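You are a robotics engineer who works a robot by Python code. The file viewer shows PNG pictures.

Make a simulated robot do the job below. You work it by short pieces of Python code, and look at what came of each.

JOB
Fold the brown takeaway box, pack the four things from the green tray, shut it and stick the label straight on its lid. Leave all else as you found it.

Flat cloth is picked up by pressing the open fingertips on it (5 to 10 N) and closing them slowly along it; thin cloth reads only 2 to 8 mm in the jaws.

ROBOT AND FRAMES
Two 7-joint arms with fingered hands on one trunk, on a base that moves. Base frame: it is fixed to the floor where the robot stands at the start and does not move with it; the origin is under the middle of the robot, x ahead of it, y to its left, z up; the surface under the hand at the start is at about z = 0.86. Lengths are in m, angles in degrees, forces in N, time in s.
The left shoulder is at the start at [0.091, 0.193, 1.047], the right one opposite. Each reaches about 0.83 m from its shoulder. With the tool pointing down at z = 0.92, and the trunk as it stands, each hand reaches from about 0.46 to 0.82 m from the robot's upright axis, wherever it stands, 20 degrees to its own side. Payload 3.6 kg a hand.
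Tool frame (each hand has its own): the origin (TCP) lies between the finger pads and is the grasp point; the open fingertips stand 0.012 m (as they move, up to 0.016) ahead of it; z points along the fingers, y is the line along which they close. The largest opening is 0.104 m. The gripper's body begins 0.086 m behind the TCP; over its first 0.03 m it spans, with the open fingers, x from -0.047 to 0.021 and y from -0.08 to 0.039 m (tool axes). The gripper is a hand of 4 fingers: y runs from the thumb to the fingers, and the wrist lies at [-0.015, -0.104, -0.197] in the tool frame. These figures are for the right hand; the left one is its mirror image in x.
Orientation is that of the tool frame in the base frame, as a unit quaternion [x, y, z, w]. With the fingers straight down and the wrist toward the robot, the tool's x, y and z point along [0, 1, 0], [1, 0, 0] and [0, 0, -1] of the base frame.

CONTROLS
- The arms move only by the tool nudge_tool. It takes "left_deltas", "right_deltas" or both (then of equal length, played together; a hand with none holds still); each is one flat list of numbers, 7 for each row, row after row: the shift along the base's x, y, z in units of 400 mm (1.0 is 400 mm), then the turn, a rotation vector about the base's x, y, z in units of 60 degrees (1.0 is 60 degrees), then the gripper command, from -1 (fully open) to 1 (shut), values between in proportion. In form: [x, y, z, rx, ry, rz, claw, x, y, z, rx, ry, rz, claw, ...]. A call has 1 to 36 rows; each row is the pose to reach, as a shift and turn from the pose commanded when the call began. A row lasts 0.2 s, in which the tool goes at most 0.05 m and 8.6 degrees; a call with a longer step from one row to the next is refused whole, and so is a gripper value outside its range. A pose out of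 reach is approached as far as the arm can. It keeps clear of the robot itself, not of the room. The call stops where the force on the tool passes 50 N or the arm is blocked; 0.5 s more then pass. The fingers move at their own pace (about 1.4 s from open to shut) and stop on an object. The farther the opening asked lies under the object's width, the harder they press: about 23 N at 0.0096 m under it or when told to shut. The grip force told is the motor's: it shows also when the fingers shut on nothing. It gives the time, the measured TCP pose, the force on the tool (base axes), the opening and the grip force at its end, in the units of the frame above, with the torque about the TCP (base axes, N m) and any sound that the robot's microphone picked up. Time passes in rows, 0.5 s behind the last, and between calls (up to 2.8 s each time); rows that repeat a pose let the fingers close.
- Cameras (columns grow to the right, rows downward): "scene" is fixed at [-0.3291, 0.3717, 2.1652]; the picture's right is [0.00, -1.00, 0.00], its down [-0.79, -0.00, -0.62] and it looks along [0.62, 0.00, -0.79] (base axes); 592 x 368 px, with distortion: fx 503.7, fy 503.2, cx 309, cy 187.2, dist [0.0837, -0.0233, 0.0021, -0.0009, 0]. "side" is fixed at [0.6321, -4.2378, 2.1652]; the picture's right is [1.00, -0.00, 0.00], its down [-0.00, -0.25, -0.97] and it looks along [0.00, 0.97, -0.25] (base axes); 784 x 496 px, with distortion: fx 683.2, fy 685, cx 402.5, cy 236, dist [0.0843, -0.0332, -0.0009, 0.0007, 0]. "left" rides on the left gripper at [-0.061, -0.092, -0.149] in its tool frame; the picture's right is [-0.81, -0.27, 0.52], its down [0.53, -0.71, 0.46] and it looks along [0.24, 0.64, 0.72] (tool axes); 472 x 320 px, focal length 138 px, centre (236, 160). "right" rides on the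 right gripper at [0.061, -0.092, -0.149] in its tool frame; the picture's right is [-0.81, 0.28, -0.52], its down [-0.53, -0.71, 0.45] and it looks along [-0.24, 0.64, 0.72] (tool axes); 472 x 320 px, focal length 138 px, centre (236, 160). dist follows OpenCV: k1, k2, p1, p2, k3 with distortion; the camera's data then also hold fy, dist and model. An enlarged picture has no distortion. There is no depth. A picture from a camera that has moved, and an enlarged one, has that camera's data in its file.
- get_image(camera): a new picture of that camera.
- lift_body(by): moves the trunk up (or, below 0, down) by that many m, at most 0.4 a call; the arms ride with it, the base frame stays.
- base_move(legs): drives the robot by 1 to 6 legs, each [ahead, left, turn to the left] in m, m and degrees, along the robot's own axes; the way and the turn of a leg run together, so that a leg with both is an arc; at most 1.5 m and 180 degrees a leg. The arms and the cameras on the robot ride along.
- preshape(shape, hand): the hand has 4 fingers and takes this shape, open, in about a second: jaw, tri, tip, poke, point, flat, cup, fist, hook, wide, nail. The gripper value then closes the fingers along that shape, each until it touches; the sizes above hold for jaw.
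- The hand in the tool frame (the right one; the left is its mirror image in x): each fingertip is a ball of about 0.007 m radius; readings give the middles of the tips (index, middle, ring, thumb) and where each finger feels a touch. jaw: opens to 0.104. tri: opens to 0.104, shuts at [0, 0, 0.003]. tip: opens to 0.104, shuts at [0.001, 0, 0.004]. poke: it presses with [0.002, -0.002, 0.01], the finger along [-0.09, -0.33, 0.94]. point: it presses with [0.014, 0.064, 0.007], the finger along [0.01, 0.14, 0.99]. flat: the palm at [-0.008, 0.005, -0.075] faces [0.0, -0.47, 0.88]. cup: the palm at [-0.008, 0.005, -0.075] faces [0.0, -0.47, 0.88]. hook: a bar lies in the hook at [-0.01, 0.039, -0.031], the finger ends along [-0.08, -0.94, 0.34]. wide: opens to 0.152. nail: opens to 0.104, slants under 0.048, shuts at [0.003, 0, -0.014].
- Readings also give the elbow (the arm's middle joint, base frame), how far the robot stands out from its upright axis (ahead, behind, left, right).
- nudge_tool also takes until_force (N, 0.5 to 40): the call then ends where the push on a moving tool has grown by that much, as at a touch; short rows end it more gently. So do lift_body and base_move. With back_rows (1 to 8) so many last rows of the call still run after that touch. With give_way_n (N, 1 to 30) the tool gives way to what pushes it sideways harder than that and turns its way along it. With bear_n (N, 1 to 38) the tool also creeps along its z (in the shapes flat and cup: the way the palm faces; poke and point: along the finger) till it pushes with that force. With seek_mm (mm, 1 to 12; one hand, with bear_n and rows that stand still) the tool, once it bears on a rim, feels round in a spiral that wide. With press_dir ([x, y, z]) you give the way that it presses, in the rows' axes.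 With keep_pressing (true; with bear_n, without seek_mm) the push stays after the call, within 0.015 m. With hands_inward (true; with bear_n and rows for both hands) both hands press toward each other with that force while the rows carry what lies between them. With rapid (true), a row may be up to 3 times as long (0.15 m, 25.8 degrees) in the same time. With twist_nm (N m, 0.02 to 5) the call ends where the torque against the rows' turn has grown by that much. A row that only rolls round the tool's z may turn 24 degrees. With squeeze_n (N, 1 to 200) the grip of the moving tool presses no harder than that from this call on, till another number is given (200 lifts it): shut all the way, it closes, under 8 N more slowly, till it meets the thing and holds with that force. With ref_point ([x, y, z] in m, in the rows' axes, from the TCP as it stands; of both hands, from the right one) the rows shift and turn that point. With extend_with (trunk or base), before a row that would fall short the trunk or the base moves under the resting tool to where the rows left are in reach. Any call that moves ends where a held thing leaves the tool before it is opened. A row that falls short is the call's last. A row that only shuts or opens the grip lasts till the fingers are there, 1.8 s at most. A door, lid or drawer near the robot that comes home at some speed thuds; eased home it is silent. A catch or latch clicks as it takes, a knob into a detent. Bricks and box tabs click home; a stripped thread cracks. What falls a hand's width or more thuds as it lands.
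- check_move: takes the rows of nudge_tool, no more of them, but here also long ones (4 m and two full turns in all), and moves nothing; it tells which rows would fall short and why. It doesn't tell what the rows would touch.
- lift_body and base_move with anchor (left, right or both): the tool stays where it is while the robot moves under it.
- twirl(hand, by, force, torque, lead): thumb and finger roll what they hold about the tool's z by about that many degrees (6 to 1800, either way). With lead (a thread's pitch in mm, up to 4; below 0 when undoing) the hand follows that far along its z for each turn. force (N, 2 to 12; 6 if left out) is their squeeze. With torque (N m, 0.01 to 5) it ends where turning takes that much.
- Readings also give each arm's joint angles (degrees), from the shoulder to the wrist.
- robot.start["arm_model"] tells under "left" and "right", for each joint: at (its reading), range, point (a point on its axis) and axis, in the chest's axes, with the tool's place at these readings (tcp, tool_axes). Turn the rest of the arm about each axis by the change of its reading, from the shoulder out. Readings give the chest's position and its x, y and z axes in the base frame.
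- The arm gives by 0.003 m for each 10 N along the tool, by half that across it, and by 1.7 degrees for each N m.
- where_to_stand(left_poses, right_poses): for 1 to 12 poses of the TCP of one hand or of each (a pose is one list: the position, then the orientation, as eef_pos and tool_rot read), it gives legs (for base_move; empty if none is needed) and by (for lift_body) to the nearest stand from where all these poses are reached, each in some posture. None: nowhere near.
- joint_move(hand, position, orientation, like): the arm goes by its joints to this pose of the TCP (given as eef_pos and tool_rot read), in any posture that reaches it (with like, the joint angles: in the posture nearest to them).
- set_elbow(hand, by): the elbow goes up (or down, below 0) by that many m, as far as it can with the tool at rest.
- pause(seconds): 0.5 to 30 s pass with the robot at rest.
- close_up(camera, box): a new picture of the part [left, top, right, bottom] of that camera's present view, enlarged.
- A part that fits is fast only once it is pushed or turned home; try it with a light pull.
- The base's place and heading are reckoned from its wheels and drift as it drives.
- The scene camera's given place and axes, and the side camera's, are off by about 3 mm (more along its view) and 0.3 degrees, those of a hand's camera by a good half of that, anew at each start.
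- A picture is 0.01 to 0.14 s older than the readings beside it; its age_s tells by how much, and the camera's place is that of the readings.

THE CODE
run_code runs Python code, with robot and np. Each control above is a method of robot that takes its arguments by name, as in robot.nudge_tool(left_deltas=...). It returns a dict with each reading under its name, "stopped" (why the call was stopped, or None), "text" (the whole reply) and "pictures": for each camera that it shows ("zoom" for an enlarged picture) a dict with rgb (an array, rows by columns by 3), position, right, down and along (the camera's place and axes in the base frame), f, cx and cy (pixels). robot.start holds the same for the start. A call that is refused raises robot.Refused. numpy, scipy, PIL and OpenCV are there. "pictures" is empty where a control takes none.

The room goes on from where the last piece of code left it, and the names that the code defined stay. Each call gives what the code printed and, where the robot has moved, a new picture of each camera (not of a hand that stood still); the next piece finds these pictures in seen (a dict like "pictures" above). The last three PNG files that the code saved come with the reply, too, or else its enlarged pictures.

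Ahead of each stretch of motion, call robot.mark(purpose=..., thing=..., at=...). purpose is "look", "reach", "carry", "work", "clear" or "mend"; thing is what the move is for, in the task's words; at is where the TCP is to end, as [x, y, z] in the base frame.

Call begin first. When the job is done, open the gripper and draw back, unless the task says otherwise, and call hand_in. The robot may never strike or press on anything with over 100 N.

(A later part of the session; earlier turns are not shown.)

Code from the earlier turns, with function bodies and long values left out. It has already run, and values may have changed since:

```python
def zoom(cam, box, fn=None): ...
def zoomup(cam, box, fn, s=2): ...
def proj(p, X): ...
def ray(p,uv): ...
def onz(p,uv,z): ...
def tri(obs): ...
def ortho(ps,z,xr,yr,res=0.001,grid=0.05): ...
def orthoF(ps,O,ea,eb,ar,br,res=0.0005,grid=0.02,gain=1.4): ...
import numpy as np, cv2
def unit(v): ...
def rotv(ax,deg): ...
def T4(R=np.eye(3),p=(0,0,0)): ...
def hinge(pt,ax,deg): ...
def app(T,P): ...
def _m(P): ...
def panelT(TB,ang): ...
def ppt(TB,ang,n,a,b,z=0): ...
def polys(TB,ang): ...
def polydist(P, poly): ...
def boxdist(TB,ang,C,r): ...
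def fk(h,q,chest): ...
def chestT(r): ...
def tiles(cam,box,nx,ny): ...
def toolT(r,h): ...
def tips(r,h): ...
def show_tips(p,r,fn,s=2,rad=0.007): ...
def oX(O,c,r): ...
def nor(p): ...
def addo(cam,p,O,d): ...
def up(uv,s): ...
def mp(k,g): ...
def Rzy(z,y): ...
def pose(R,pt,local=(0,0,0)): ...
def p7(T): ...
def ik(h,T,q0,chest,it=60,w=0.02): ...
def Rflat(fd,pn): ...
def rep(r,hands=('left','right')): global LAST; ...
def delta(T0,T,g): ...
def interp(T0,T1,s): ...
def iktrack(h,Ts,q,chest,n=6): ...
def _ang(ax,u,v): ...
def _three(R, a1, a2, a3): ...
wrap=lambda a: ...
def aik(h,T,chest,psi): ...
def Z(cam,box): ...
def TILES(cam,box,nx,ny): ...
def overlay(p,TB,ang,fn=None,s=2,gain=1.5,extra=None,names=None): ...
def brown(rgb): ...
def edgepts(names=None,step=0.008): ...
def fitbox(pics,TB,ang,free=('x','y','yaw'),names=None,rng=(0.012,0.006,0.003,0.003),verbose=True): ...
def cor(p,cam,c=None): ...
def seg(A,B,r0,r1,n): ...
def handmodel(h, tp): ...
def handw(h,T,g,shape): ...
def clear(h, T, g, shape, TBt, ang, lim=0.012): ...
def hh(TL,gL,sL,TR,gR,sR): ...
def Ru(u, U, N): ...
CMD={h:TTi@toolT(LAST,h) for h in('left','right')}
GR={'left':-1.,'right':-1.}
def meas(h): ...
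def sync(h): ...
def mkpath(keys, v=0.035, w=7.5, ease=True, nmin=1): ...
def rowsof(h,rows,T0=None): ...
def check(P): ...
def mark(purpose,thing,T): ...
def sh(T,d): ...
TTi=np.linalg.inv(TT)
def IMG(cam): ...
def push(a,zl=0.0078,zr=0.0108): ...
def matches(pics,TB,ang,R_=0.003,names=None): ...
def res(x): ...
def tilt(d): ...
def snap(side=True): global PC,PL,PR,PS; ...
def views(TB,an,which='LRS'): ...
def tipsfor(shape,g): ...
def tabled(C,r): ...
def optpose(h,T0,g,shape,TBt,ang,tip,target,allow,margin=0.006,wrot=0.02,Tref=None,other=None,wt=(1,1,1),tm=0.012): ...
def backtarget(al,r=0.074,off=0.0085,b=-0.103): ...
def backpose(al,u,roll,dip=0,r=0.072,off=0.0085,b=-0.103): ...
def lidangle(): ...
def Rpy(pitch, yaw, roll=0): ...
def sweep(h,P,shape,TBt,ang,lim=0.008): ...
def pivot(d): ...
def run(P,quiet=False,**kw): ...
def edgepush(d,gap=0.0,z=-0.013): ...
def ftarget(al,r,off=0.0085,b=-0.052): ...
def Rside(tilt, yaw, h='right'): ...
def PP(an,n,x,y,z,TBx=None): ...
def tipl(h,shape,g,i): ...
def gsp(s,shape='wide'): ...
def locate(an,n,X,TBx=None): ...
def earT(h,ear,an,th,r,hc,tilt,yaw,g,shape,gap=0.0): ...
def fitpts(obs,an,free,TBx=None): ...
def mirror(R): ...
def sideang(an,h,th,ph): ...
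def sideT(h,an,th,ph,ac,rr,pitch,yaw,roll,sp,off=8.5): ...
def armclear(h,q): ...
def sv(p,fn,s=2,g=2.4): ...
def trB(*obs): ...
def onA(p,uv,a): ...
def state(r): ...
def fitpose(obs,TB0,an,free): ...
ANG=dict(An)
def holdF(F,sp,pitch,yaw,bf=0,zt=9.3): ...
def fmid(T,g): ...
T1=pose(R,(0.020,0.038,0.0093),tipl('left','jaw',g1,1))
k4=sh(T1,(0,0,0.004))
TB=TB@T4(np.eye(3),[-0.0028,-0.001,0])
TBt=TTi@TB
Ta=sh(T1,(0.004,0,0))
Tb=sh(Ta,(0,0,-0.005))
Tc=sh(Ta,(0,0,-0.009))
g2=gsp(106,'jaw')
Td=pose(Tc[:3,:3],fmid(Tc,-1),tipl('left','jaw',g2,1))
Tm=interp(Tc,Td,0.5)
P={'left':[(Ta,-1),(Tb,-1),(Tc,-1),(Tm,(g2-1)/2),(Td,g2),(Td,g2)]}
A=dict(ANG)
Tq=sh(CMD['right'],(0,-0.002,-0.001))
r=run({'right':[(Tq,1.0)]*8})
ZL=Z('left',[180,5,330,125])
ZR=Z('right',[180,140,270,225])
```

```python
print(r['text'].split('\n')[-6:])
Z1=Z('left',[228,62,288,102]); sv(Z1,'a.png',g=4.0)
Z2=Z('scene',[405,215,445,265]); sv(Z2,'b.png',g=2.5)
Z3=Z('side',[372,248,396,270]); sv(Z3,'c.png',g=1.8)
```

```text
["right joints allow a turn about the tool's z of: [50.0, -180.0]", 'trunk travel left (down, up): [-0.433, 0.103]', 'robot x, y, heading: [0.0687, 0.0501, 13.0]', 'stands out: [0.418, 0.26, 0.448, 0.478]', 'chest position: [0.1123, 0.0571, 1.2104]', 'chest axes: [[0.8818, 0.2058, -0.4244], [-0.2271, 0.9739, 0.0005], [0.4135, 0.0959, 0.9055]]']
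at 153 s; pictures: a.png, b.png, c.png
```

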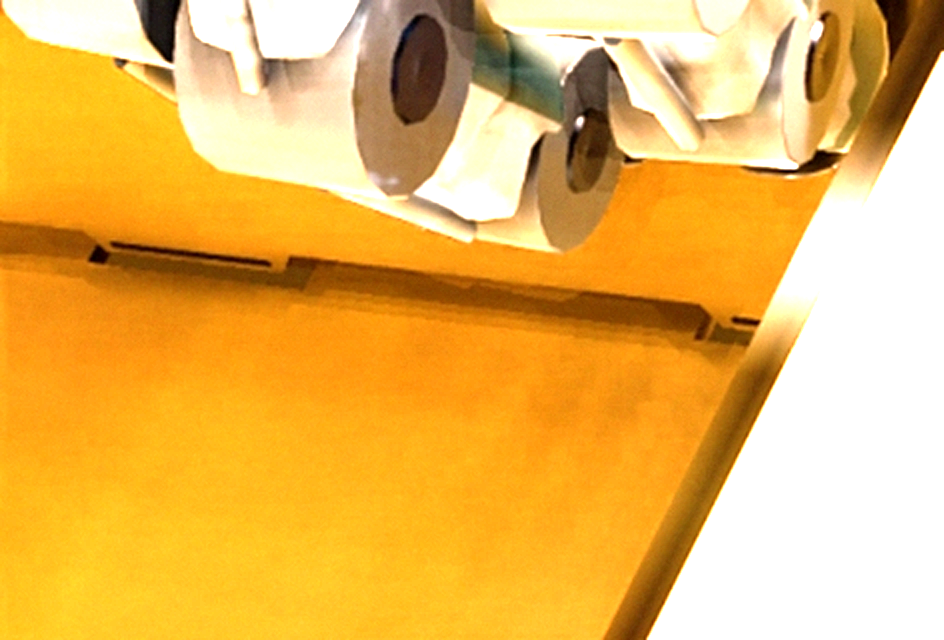

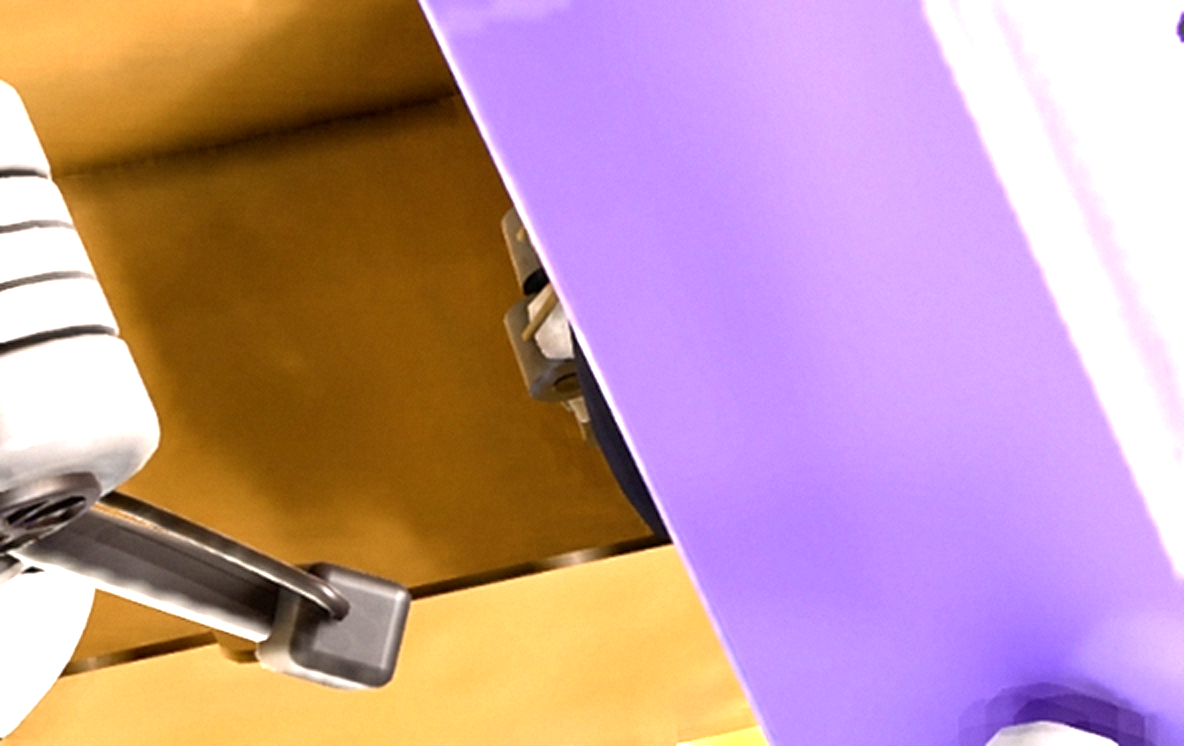

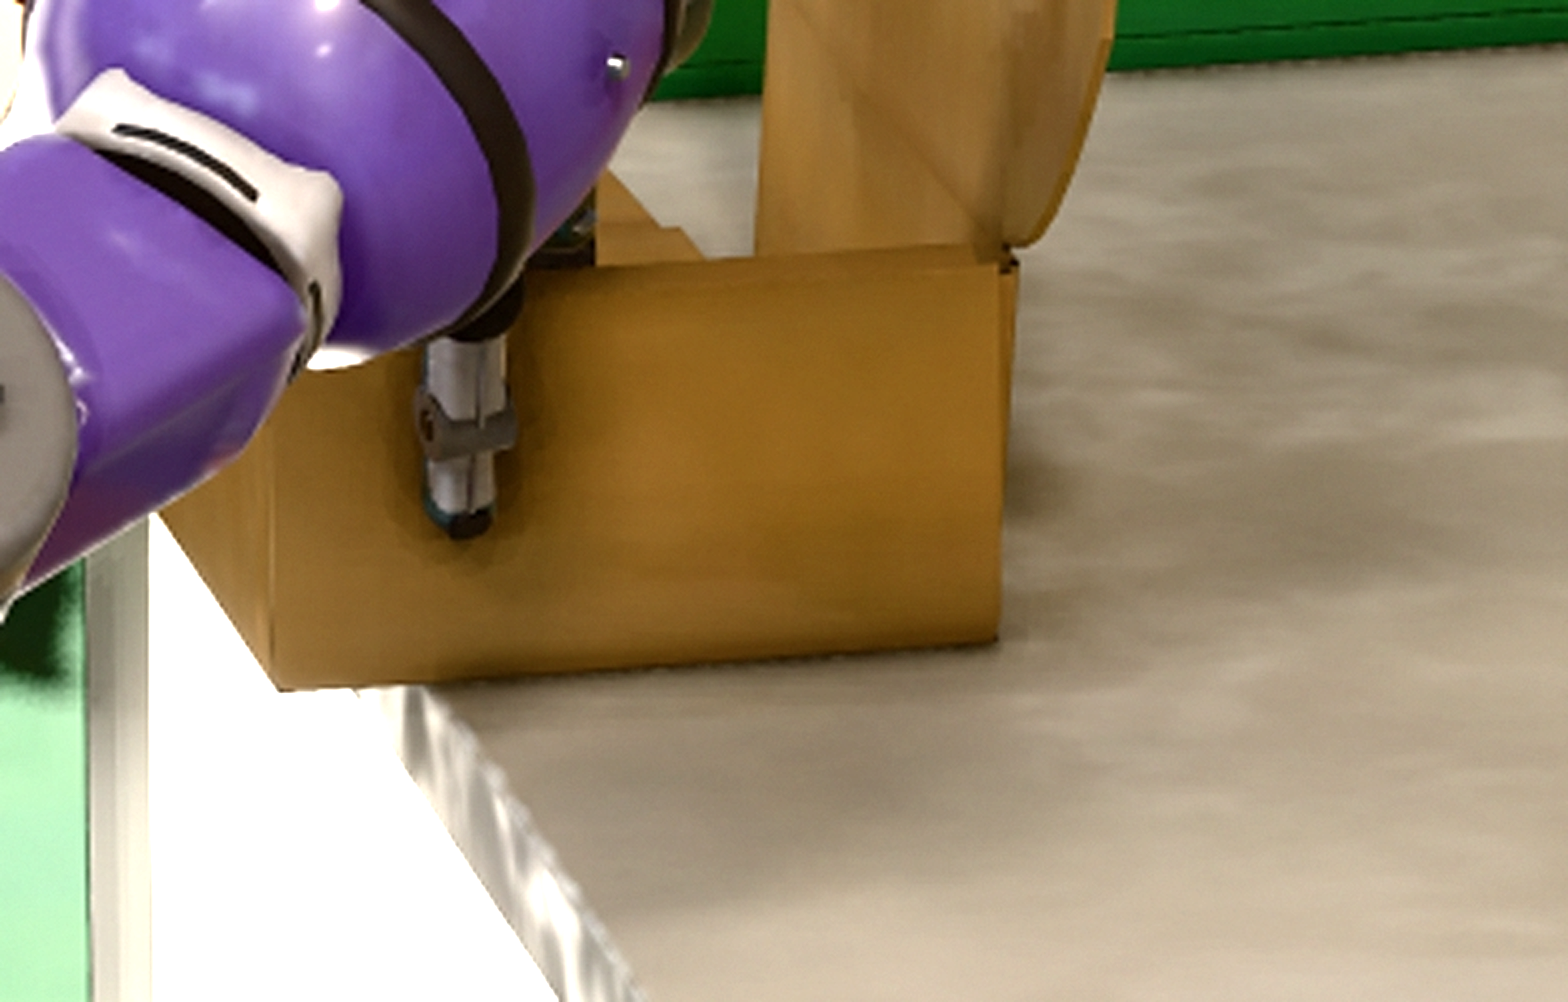

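```python
Ta=sh(CMD['right'],(-0.001,-0.007,-0.001)); Tb=sh(Ta,(0,0,-0.004)); Tc=sh(Ta,(0,0,-0.008))
mark('work','press the right side wall down until its tabs click',Tc)
r=run({'right':[(Ta,1.0),(Tb,1.0),(Tc,1.0),(Tc,1.0)]}); rep(r,['left']); state(r)
Z1=Z('left',[228,62,288,102]); sv(Z1,'a.png',g=4.0); Z3=Z('side',[372,248,396,270]); sv(Z3,'b.png',g=1.8)
```

```text
t 154.0 stopped: None
right T-pos [   4.1 -121.2   42.2] F [ 1.5 -1.8 15.3] w 0.0115 gf 22.8 q [45.2, 44.9, -25.6, 126.3, 80.0, -85.2, -39.5] elb [-186. -406.  134.]
  | left_touch: [[-0.0083, 0.0567, 0.0099], [0.0084, 0.0512, 0.0116], -, [-0.0002, -0.0313, -0.0472]]
  | right_touch: [[0.0072, 0.0058, 0.0036], [-0.0115, 0.0057, 0.0007], [-0.0283, 0.006, -0.0003], [-0.0006, -0.0031, 0.0009]]
  | right joints allow a turn about the tool's z of: [50.0, -180.0]
  err right [-1.6 -1.1  4.9] [ 0.1 -0.2 -0. ]
t 154.0 stopped: None
left T-pos [-21.4  57.4  27.2] F [-1.6  5.  16.4] w 0.0939 gf 4.9 q [72.6, 41.1, -68.8, 138.1, 45.2, -93.6, 51.3] elb [-87. 372. 180.]
  | left_touch: [[-0.0083, 0.0567, 0.0099], [0.0084, 0.0512, 0.0116], -, [-0.0002, -0.0313, -0.0472]]
  | right_touch: [[0.0072, 0.0058, 0.0036], [-0.0115, 0.0057, 0.0007], [-0.0283, 0.006, -0.0003], [-0.0006, -0.0031, 0.0009]]
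  | right joints allow a turn about the tool's z of: [50.0, -180.0]
tips(box) [[-45.8, -108.9, 38.8], [-28.2, -109.0, 40.2], [-10.6, -107.8, 42.0], [-39.2, -127.2, 40.7]] torque [0.04, 0.07, 0.04]
at 154 s; pictures: scene, side, a.png, b.png
```

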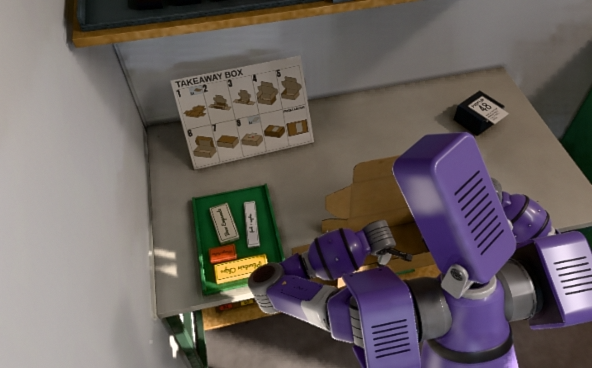

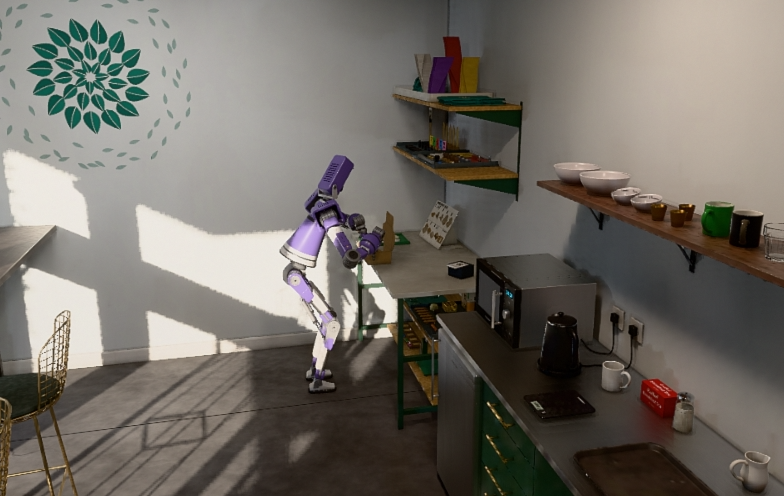

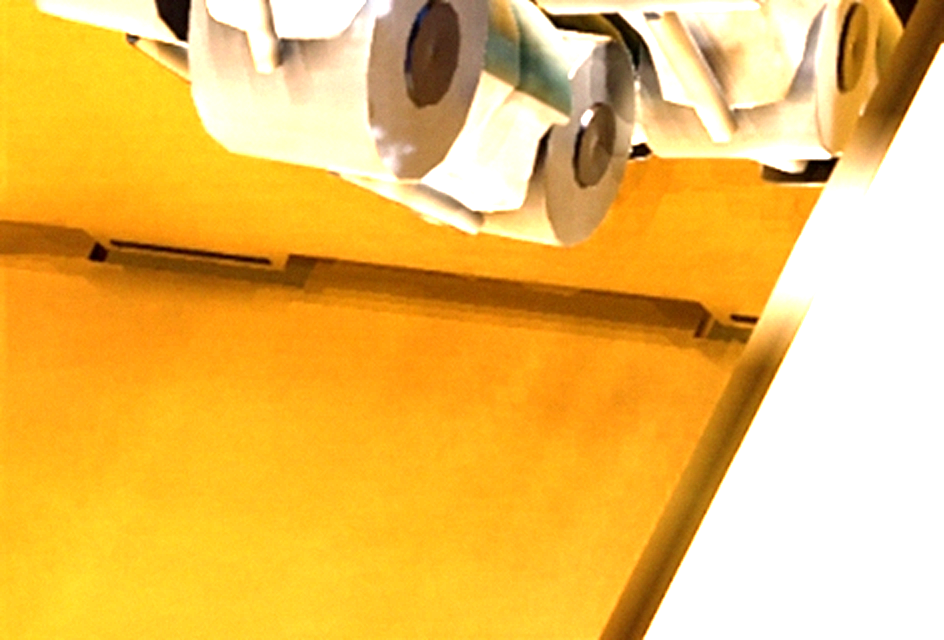

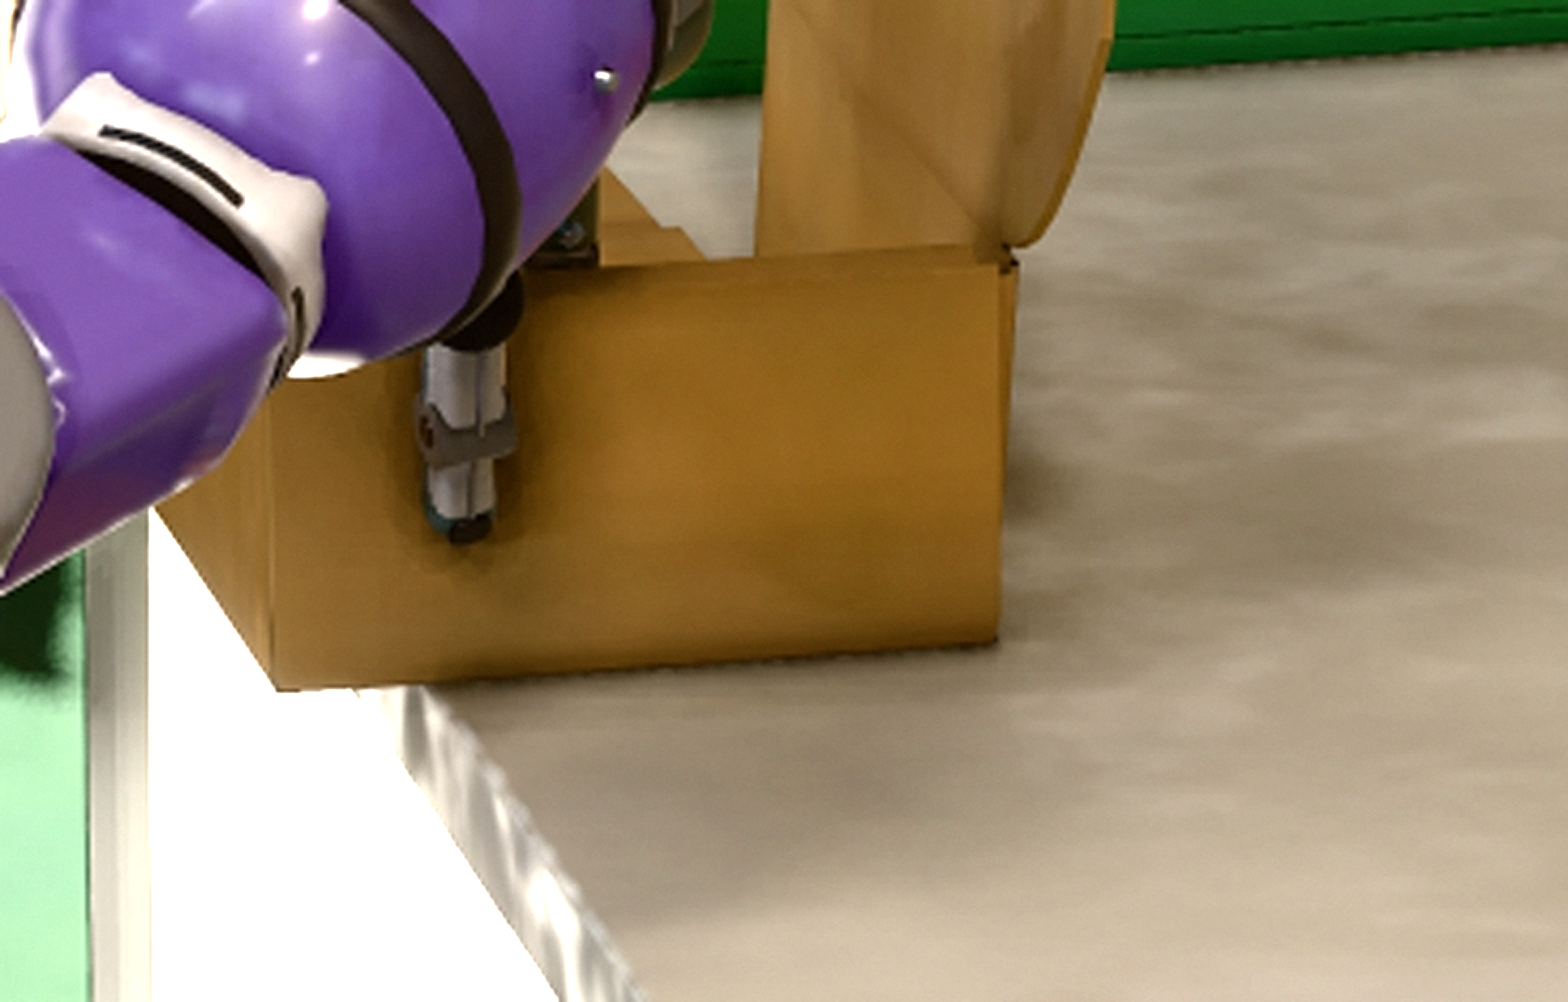

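```python
Tb=sh(CMD['right'],(0,-0.002,-0.004)); Tc=sh(CMD['right'],(0,-0.003,-0.009))
mark('work','press the right side wall down until its tabs click',Tc)
r=run({'right':[(Tb,1.0),(Tc,1.0),(Tc,1.0)]}); state(r)
Z1=Z('left',[228,62,288,102]); sv(Z1,'a.png',g=4.0); Z3=Z('side',[372,248,396,270]); sv(Z3,'b.png',g=1.8)
```

```text
t 154.8 stopped: None
right T-pos [   3.6 -121.8   40.3] F [ 0.8  1.3 31.4] w 0.0118 gf 22.9 q [44.5, 45.2, -25.3, 126.0, 80.2, -84.5, -40.6] elb [-189. -410.  133.]
  | left_touch: [[-0.0074, 0.057, 0.0101], [0.0092, 0.0519, 0.0109], -, [0.0006, -0.0298, -0.0472]]
  | right_touch: [[0.0048, 0.0062, 0.0033], [-0.0111, 0.0072, 0.0028], [-0.0286, 0.0074, -0.0006], [0.0006, -0.002, 0.0014]]
  | right joints allow a turn about the tool's z of: [50.0, -180.0]
  err right [-2.   1.3 12. ] [ 0.5 -0.5  0.4]
tips(box) [[-44.5, -109.0, 37.1], [-28.4, -108.8, 37.9], [-12.0, -108.3, 39.8], [-39.4, -126.8, 38.1]] torque [0.06, -0.06, 0.13]
at 155 s; pictures: scene, side, a.png, b.png
```

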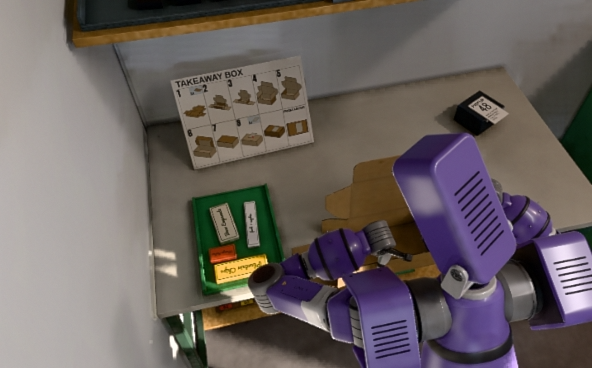

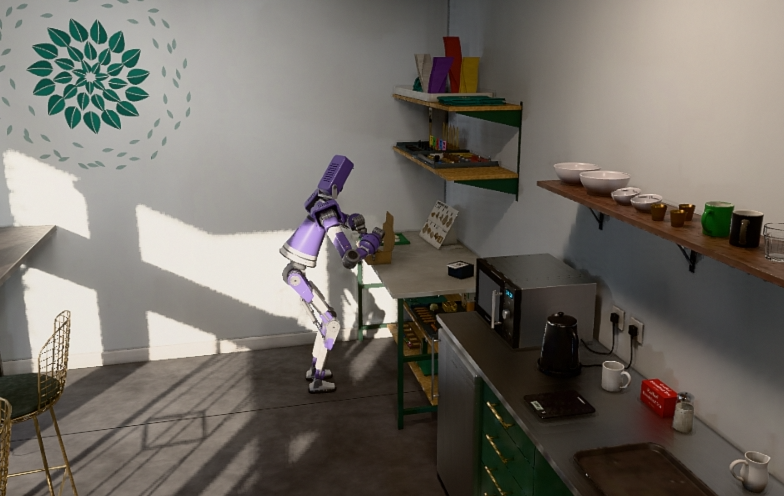

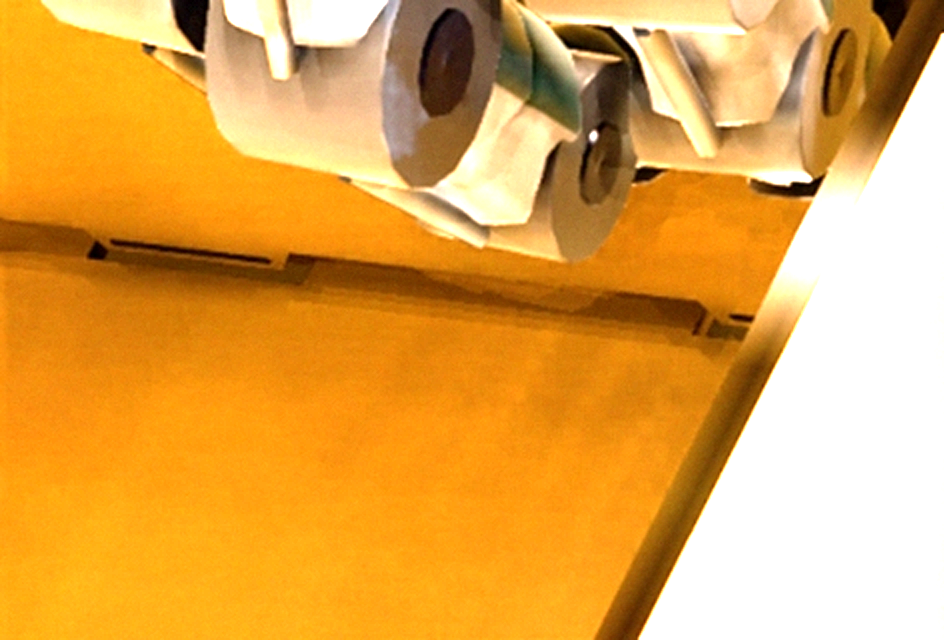

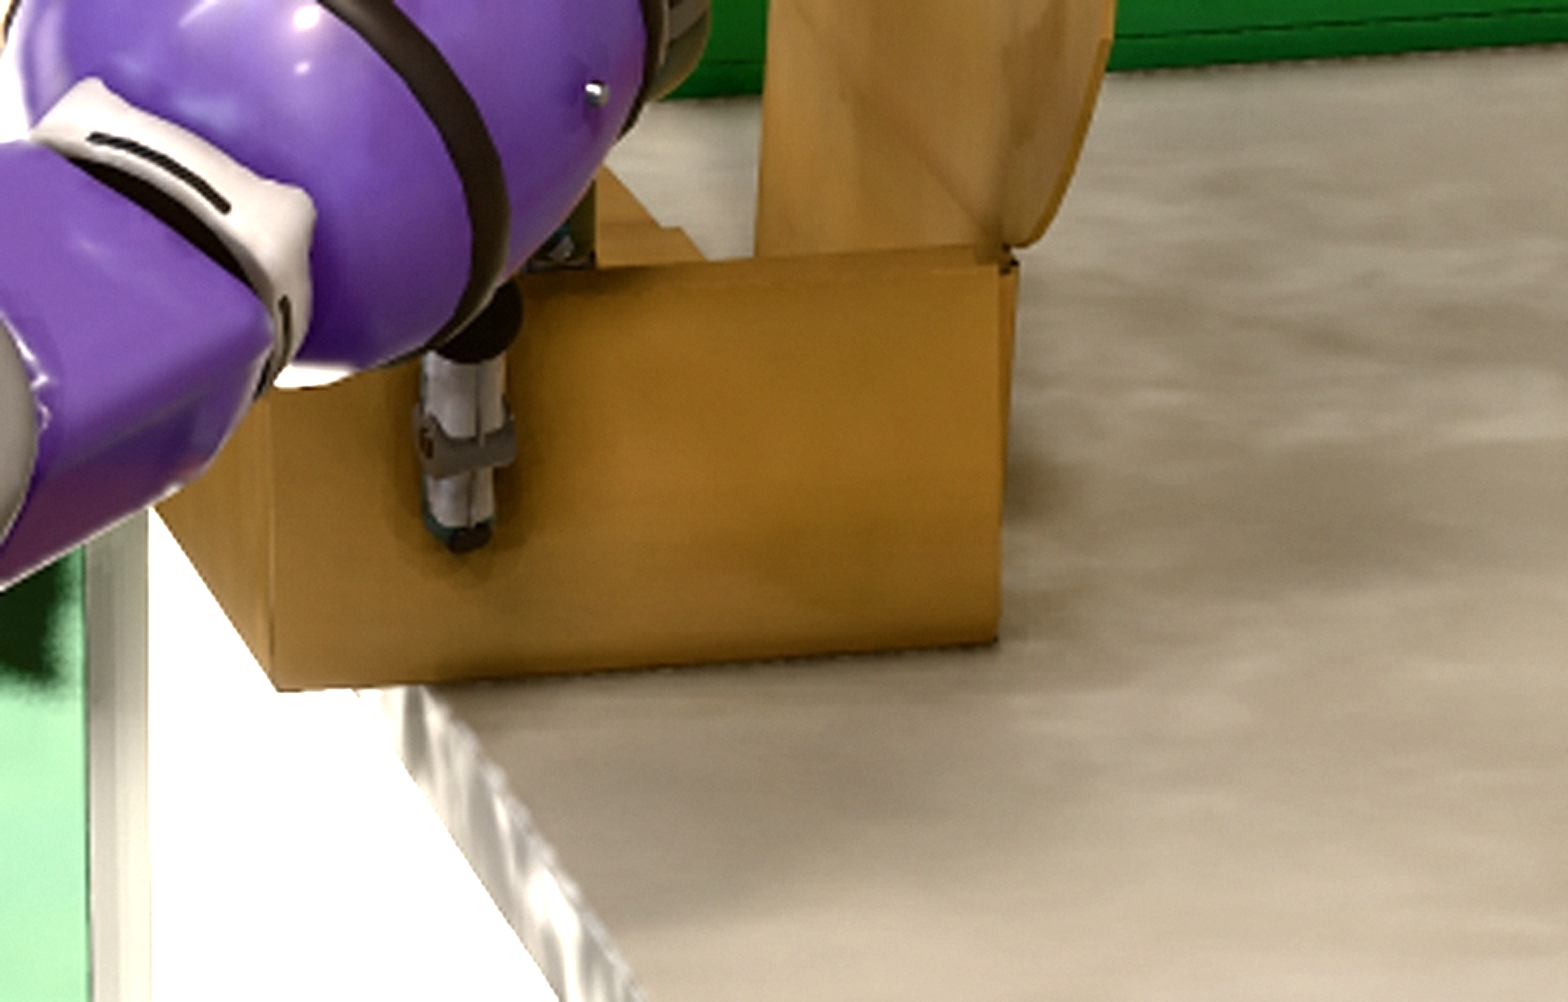

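```python
ANG.update({'oR':90,'sR':78,'iR':103,'FR':90,'BR':90})
Tm=meas('right'); gq=gsp(18.5,'jaw')
for pitch,tilt in [(90,0),(80,0),(80,8),(78,12),(84,12)]:
    R=rotv((0,1,0),tilt)@Rpy(pitch,90,0)
    for h in np.arange(0.040,0.005,-0.001):
        T=pose(R,(Tm[0,3],app(Tm,[0,0.001,0.002])[1],h),(0,0.001,0.002)); C,rr,Lb=handw('right',T,gq,'jaw'); m=np.array([l in('palm','prox','thb') for l in Lb])
        d=np.minimum(boxdist(TBt,ANG,C[m],rr[m])['sR'],boxdist(TBt,ANG,C[m],rr[m])['iR'])
        if d.min()<0: break
    print(pitch,tilt,round(h*1e3),Lb[m][d.argmin()],(C[m][d.argmin()]*1e3).round(),(app(T,tipsfor('jaw',gq))[:,2]*1e3-7).round(1),clear('right',T,gq,'jaw',TBt,{k:v for k,v in ANG.items()},0.0),'wrist',(app(T,[-.015,-.104,-.197])*1e3).round())
ZP=Z('left',[170,0,320,100]); sv(ZP,'a.png',g=2.0)
```

```text
90 0 6 palm [  34. -112.  100.] [-2.8 -3.3  0.7 -2.2] base:tip0-5 base:tip1-5 iR:tip2-5 iR:tip0-4 iR:tip1-4 TABLE:tip1-3 FR:tip1-2 FR:tip2-2 FR:tip0-1 base:tip2-1 iR:palm+0 sR:palm+0 wrist [  19. -226.  205.]
80 0 12 prox [  -9. -106.   91.] [4.6 4.1 8.1 1.9] iR:tip2-5 iR:tip0-4 iR:tip1-4 FR:tip2-2 FR:tip0-1 FR:tip1-1 iR:prox+0 sR:prox+0 wrist [  19. -259.  190.]
80 8 17 prox [  48. -105.   91.] [10.4  7.6  9.1  7. ] iR:tip2-5 iR:tip0-4 iR:tip1-4 FR:tip2-2 FR:tip0-1 FR:tip1-1 iR:prox+0 sR:prox+0 wrist [  43. -259.  191.]
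78 12 28 prox [  50. -105.   90.] [22.1 18.1 18.4 17.7] iR:tip2-6 iR:tip0-5 iR:tip1-5 FR:tip2-2 FR:tip0-1 FR:tip1-1 iR:prox+0 sR:prox+0 wrist [  54. -265.  194.]
84 12 17 palm [  54. -109.   98.] [10.3  6.3  6.7  7.7] iR:tip2-5 iR:tip0-4 iR:tip1-4 FR:tip2-2 FR:tip0-1 FR:tip1-1 iR:palm-1 sR:palm-1 wrist [  57. -246.  197.]
at 155 s; pictures: a.png
```

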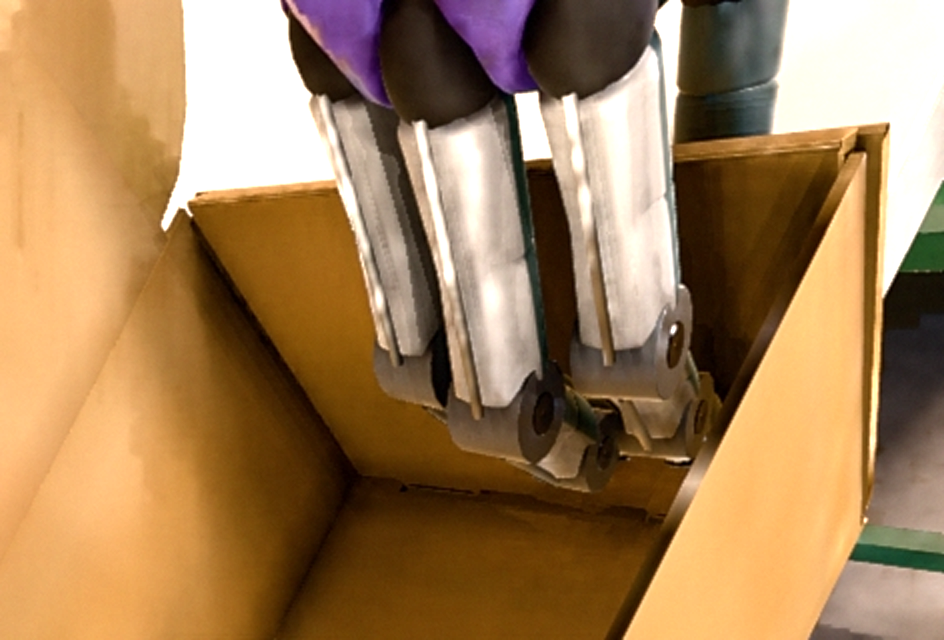

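```python
Rt=rotv((0,1,0),15)@Rpy(83,90,0); T0=CMD['right'].copy(); Te=T4(Rt,T0[:3,3]+[0.002,-0.0005,0])
rows=[(interp(T0,Te,s),1.0) for s in (0.2,0.45,0.7,0.9,1,1,1,1,1,1,1,1)]
check({'right':rows})
mark('work','press the top of the right side wall down until its tabs click',T4(Rt,[0.006,-0.122,0.02]))
r=run({'right':rows},bear_n=36,press_dir=[0,0,-1],squeeze_n=10); state(r); rep(r,['left'])
Z1=Z('left',[228,62,288,102]); sv(Z1,'a.png',g=4.0); Z3=Z('side',[372,240,400,270]); sv(Z3,'b.png',g=1.8);ZP=Z('left',[170,0,320,100]); sv(ZP,'c.png',g=2.0)
```

```text
12 rows: ['every row is in reach']
t 157.4 stopped: None
right T-pos [   5.2 -123.1   14. ] F [-3.5 -2.  37.3] w 0.0136 gf 10.3 q [45.5, 41.6, -26.1, 110.8, 90.9, -87.3, -45.9] elb [-182. -390.  124.]
  | left_mean force: [-1.08, 4.05, 14.52]
  | left_touch: [[-0.0081, 0.0573, 0.0093], [0.0083, 0.0525, 0.0103], -, [0.0007, -0.0297, -0.0468]]
  | right_mean force: [-2.11, -1.36, 29.33]
  | right_touch: [[0.006, 0.0077, 0.0025], [-0.0112, 0.0079, 0.0012], [-0.0293, 0.0114, 0.0043], [0.0018, -0.0005, 0.0018]]
  | right joints allow a turn about the tool's z of: [110.0, -150.0]
  err right [ -2.4   0.6 -14.3] [ 1.2 -2.   0.4]
tips(box) [[-44.2, -108.3, 12.0], [-27.3, -108.2, 9.8], [-11.1, -107.9, 8.4], [-40.1, -128.1, 11.4]] torque [0.54, -0.89, 0.03]
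t 157.4 stopped: None
left T-pos [-21.2  58.1  27.4] F [-0.1  3.8 13.9] w 0.0939 gf 4.8 q [72.6, 41.0, -68.8, 138.0, 45.2, -93.7, 51.4] elb [-87. 372. 180.]
  | left_mean force: [-1.08, 4.05, 14.52]
  | left_touch: [[-0.0081, 0.0573, 0.0093], [0.0083, 0.0525, 0.0103], -, [0.0007, -0.0297, -0.0468]]
  | right_mean force: [-2.11, -1.36, 29.33]
  | right_touch: [[0.006, 0.0077, 0.0025], [-0.0112, 0.0079, 0.0012], [-0.0293, 0.0114, 0.0043], [0.0018, -0.0005, 0.0018]]
  | right joints allow a turn about the tool's z of: [110.0, -150.0]
at 157 s; pictures: scene, right, side, a.png, b.png, c.png
```

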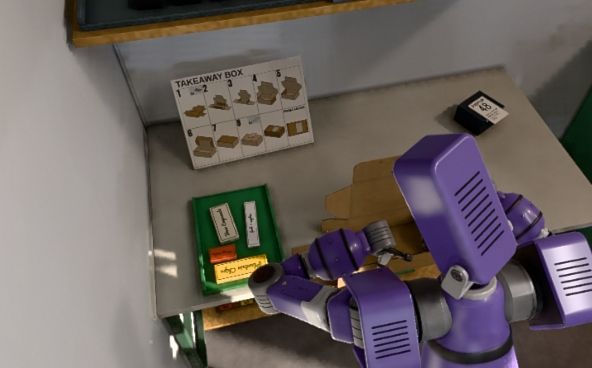

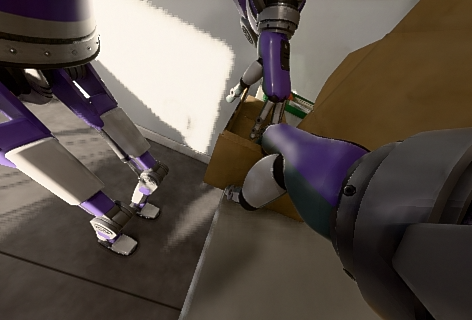

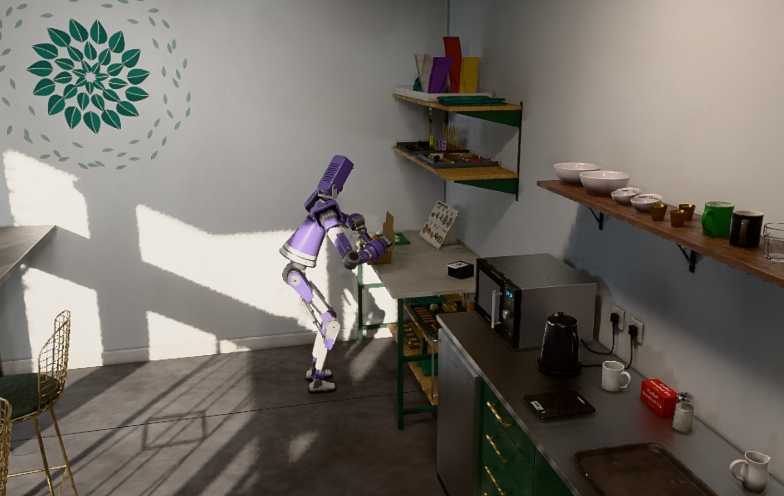

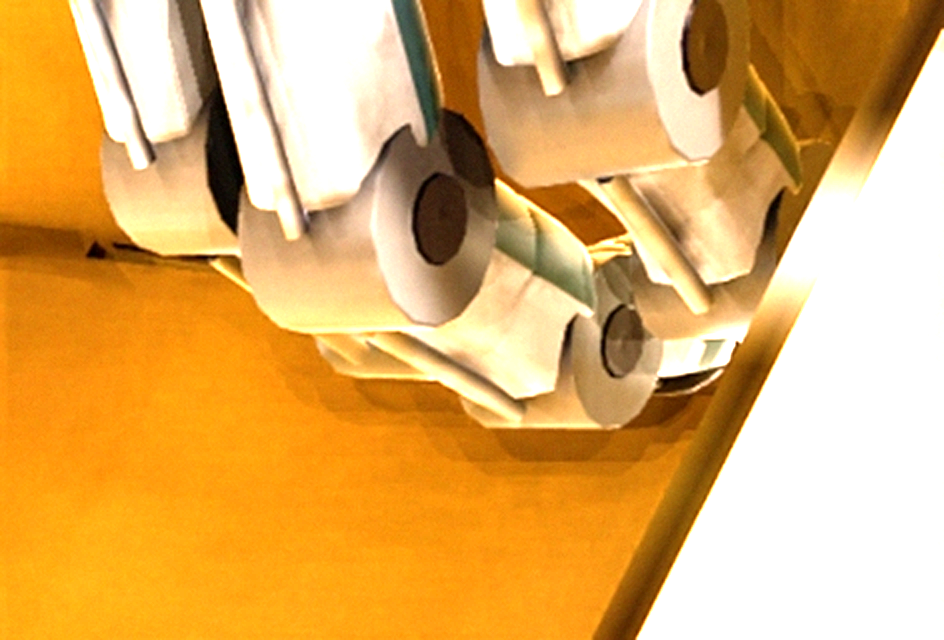

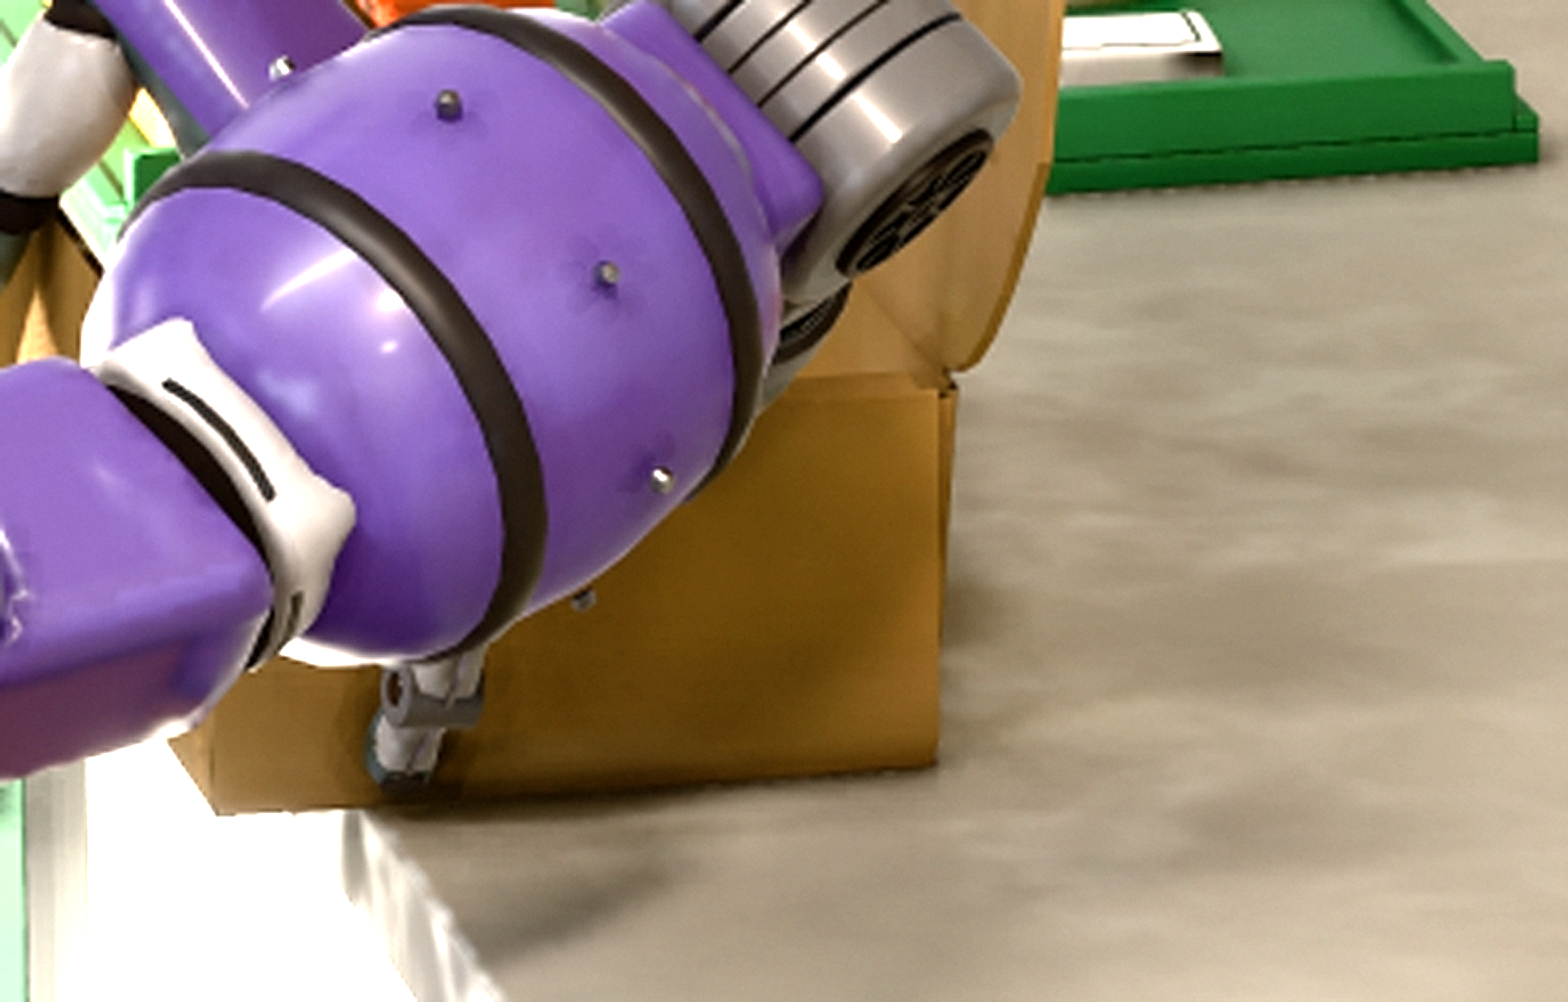

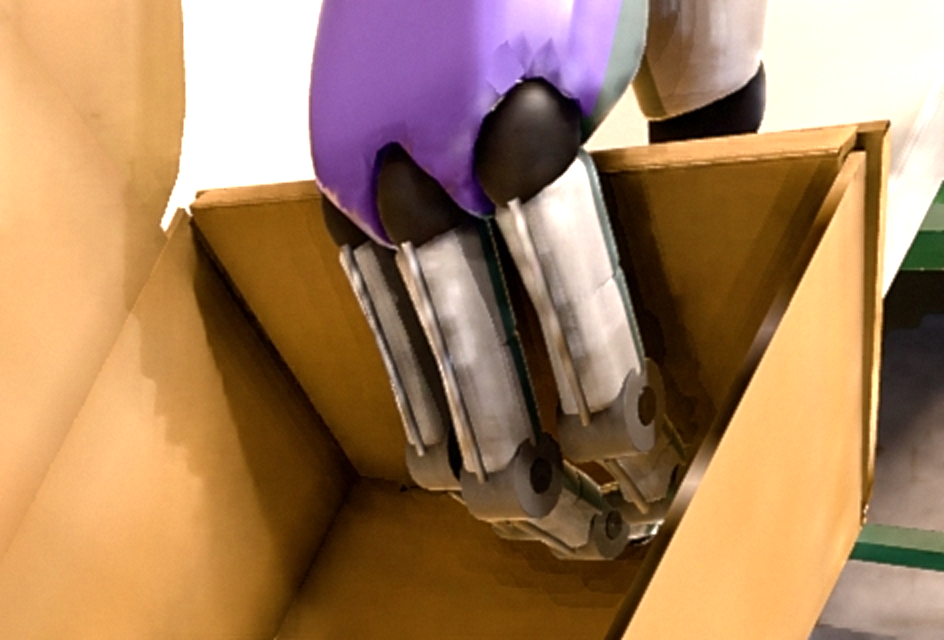

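```python
T0=CMD['right'].copy(); piv=np.array([0.040,-0.118,0.055])
def rot_about(T,R,p): return T4(R,p-R@p)@T
Te=rot_about(T0,rotv((0,1,0),9),piv); Te=rot_about(Te,rotv((1,0,0),2.5),Te[:3,3])
print((Te[:3,3]*1e3).round(1),(app(Te,[-.015,-.104,-.197])*1e3).round(),clear('right',Te,gq,'jaw',TBt,ANG,0.015))
rows=[(interp(T0,Te,s),1.0) for s in (0.3,0.65,0.9,1,1,1,1,1)]
mark('work','press the top of the right side wall down until its tabs click',Te)
r=run({'right':rows},bear_n=38,press_dir=[0,0,-1],squeeze_n=7); state(r)
Z1=Z('left',[228,62,288,102]); sv(Z1,'a.png',g=4.0); Z3=Z('side',[372,240,400,270]); sv(Z3,'b.png',g=1.8);ZP=Z('left',[170,0,320,100]); sv(ZP,'c.png',g=2.0)
```

```text
[  -0.7 -123.1   19.9] [  82. -260.  175.] iR:palm-10 sR:palm-10 oR:palm-6 iR:prox-5 iR:tip0-5 iR:tip1-5 iR:tip2-5 sR:prox-5 FR:tip0-2 FR:tip1-2 FR:tip2-2 BR:palm+0 oR:tip0+0 oR:tip2+0 iR:mid+1 oR:tip1+1 base:tip2+2 oR:prox+2 oR:tht+2 BR:prox+3 FR:mid+4 FR:tht+4 TABLE:tip2+4 base:tip1+4 FR:prox+5 oR:mid+7 iR:tht+8 base:tht+9 oR:thm+9 FR:thm+11 base:tip0+11 base:mid+13 BR:mid+14 BR:tip2+14 iR:thm+15
t 159.2 stopped: None
right T-pos [   2.3 -121.4   18.6] F [-5.9  1.6 39.4] w 0.0108 gf 7.0 q [46.8, 40.3, -26.3, 106.8, 95.1, -90.1, -45.7] elb [-170. -389.  121.]
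  | left_mean force: [-0.06, 3.8, 14.27]
  | left_touch: [[-0.0076, 0.0568, 0.0098], [0.0078, 0.0515, 0.0117], -, [0.0012, -0.0308, -0.0479]]
  | right_mean force: [-5.27, -0.05, 38.52]
  | right_touch: [[0.0053, 0.0077, 0.0025], [-0.0113, 0.0058, 0.0023], [-0.0268, 0.0054, -0.0009], [-0.0017, -0.0031, 0.0033]]
  | right joints allow a turn about the tool's z of: [190.0, -140.0]
  err right [ 3.   1.7 -1.3] [-0.4 -3.8  0.6]
tips(box) [[-46.1, -107.4, 18.2], [-31.9, -107.5, 13.7], [-14.0, -106.2, 10.2], [-40.3, -128.1, 12.8]] torque [0.71, -2.83, 0.16]
at 159 s; pictures: scene, right, side, a.png, b.png, c.png
```

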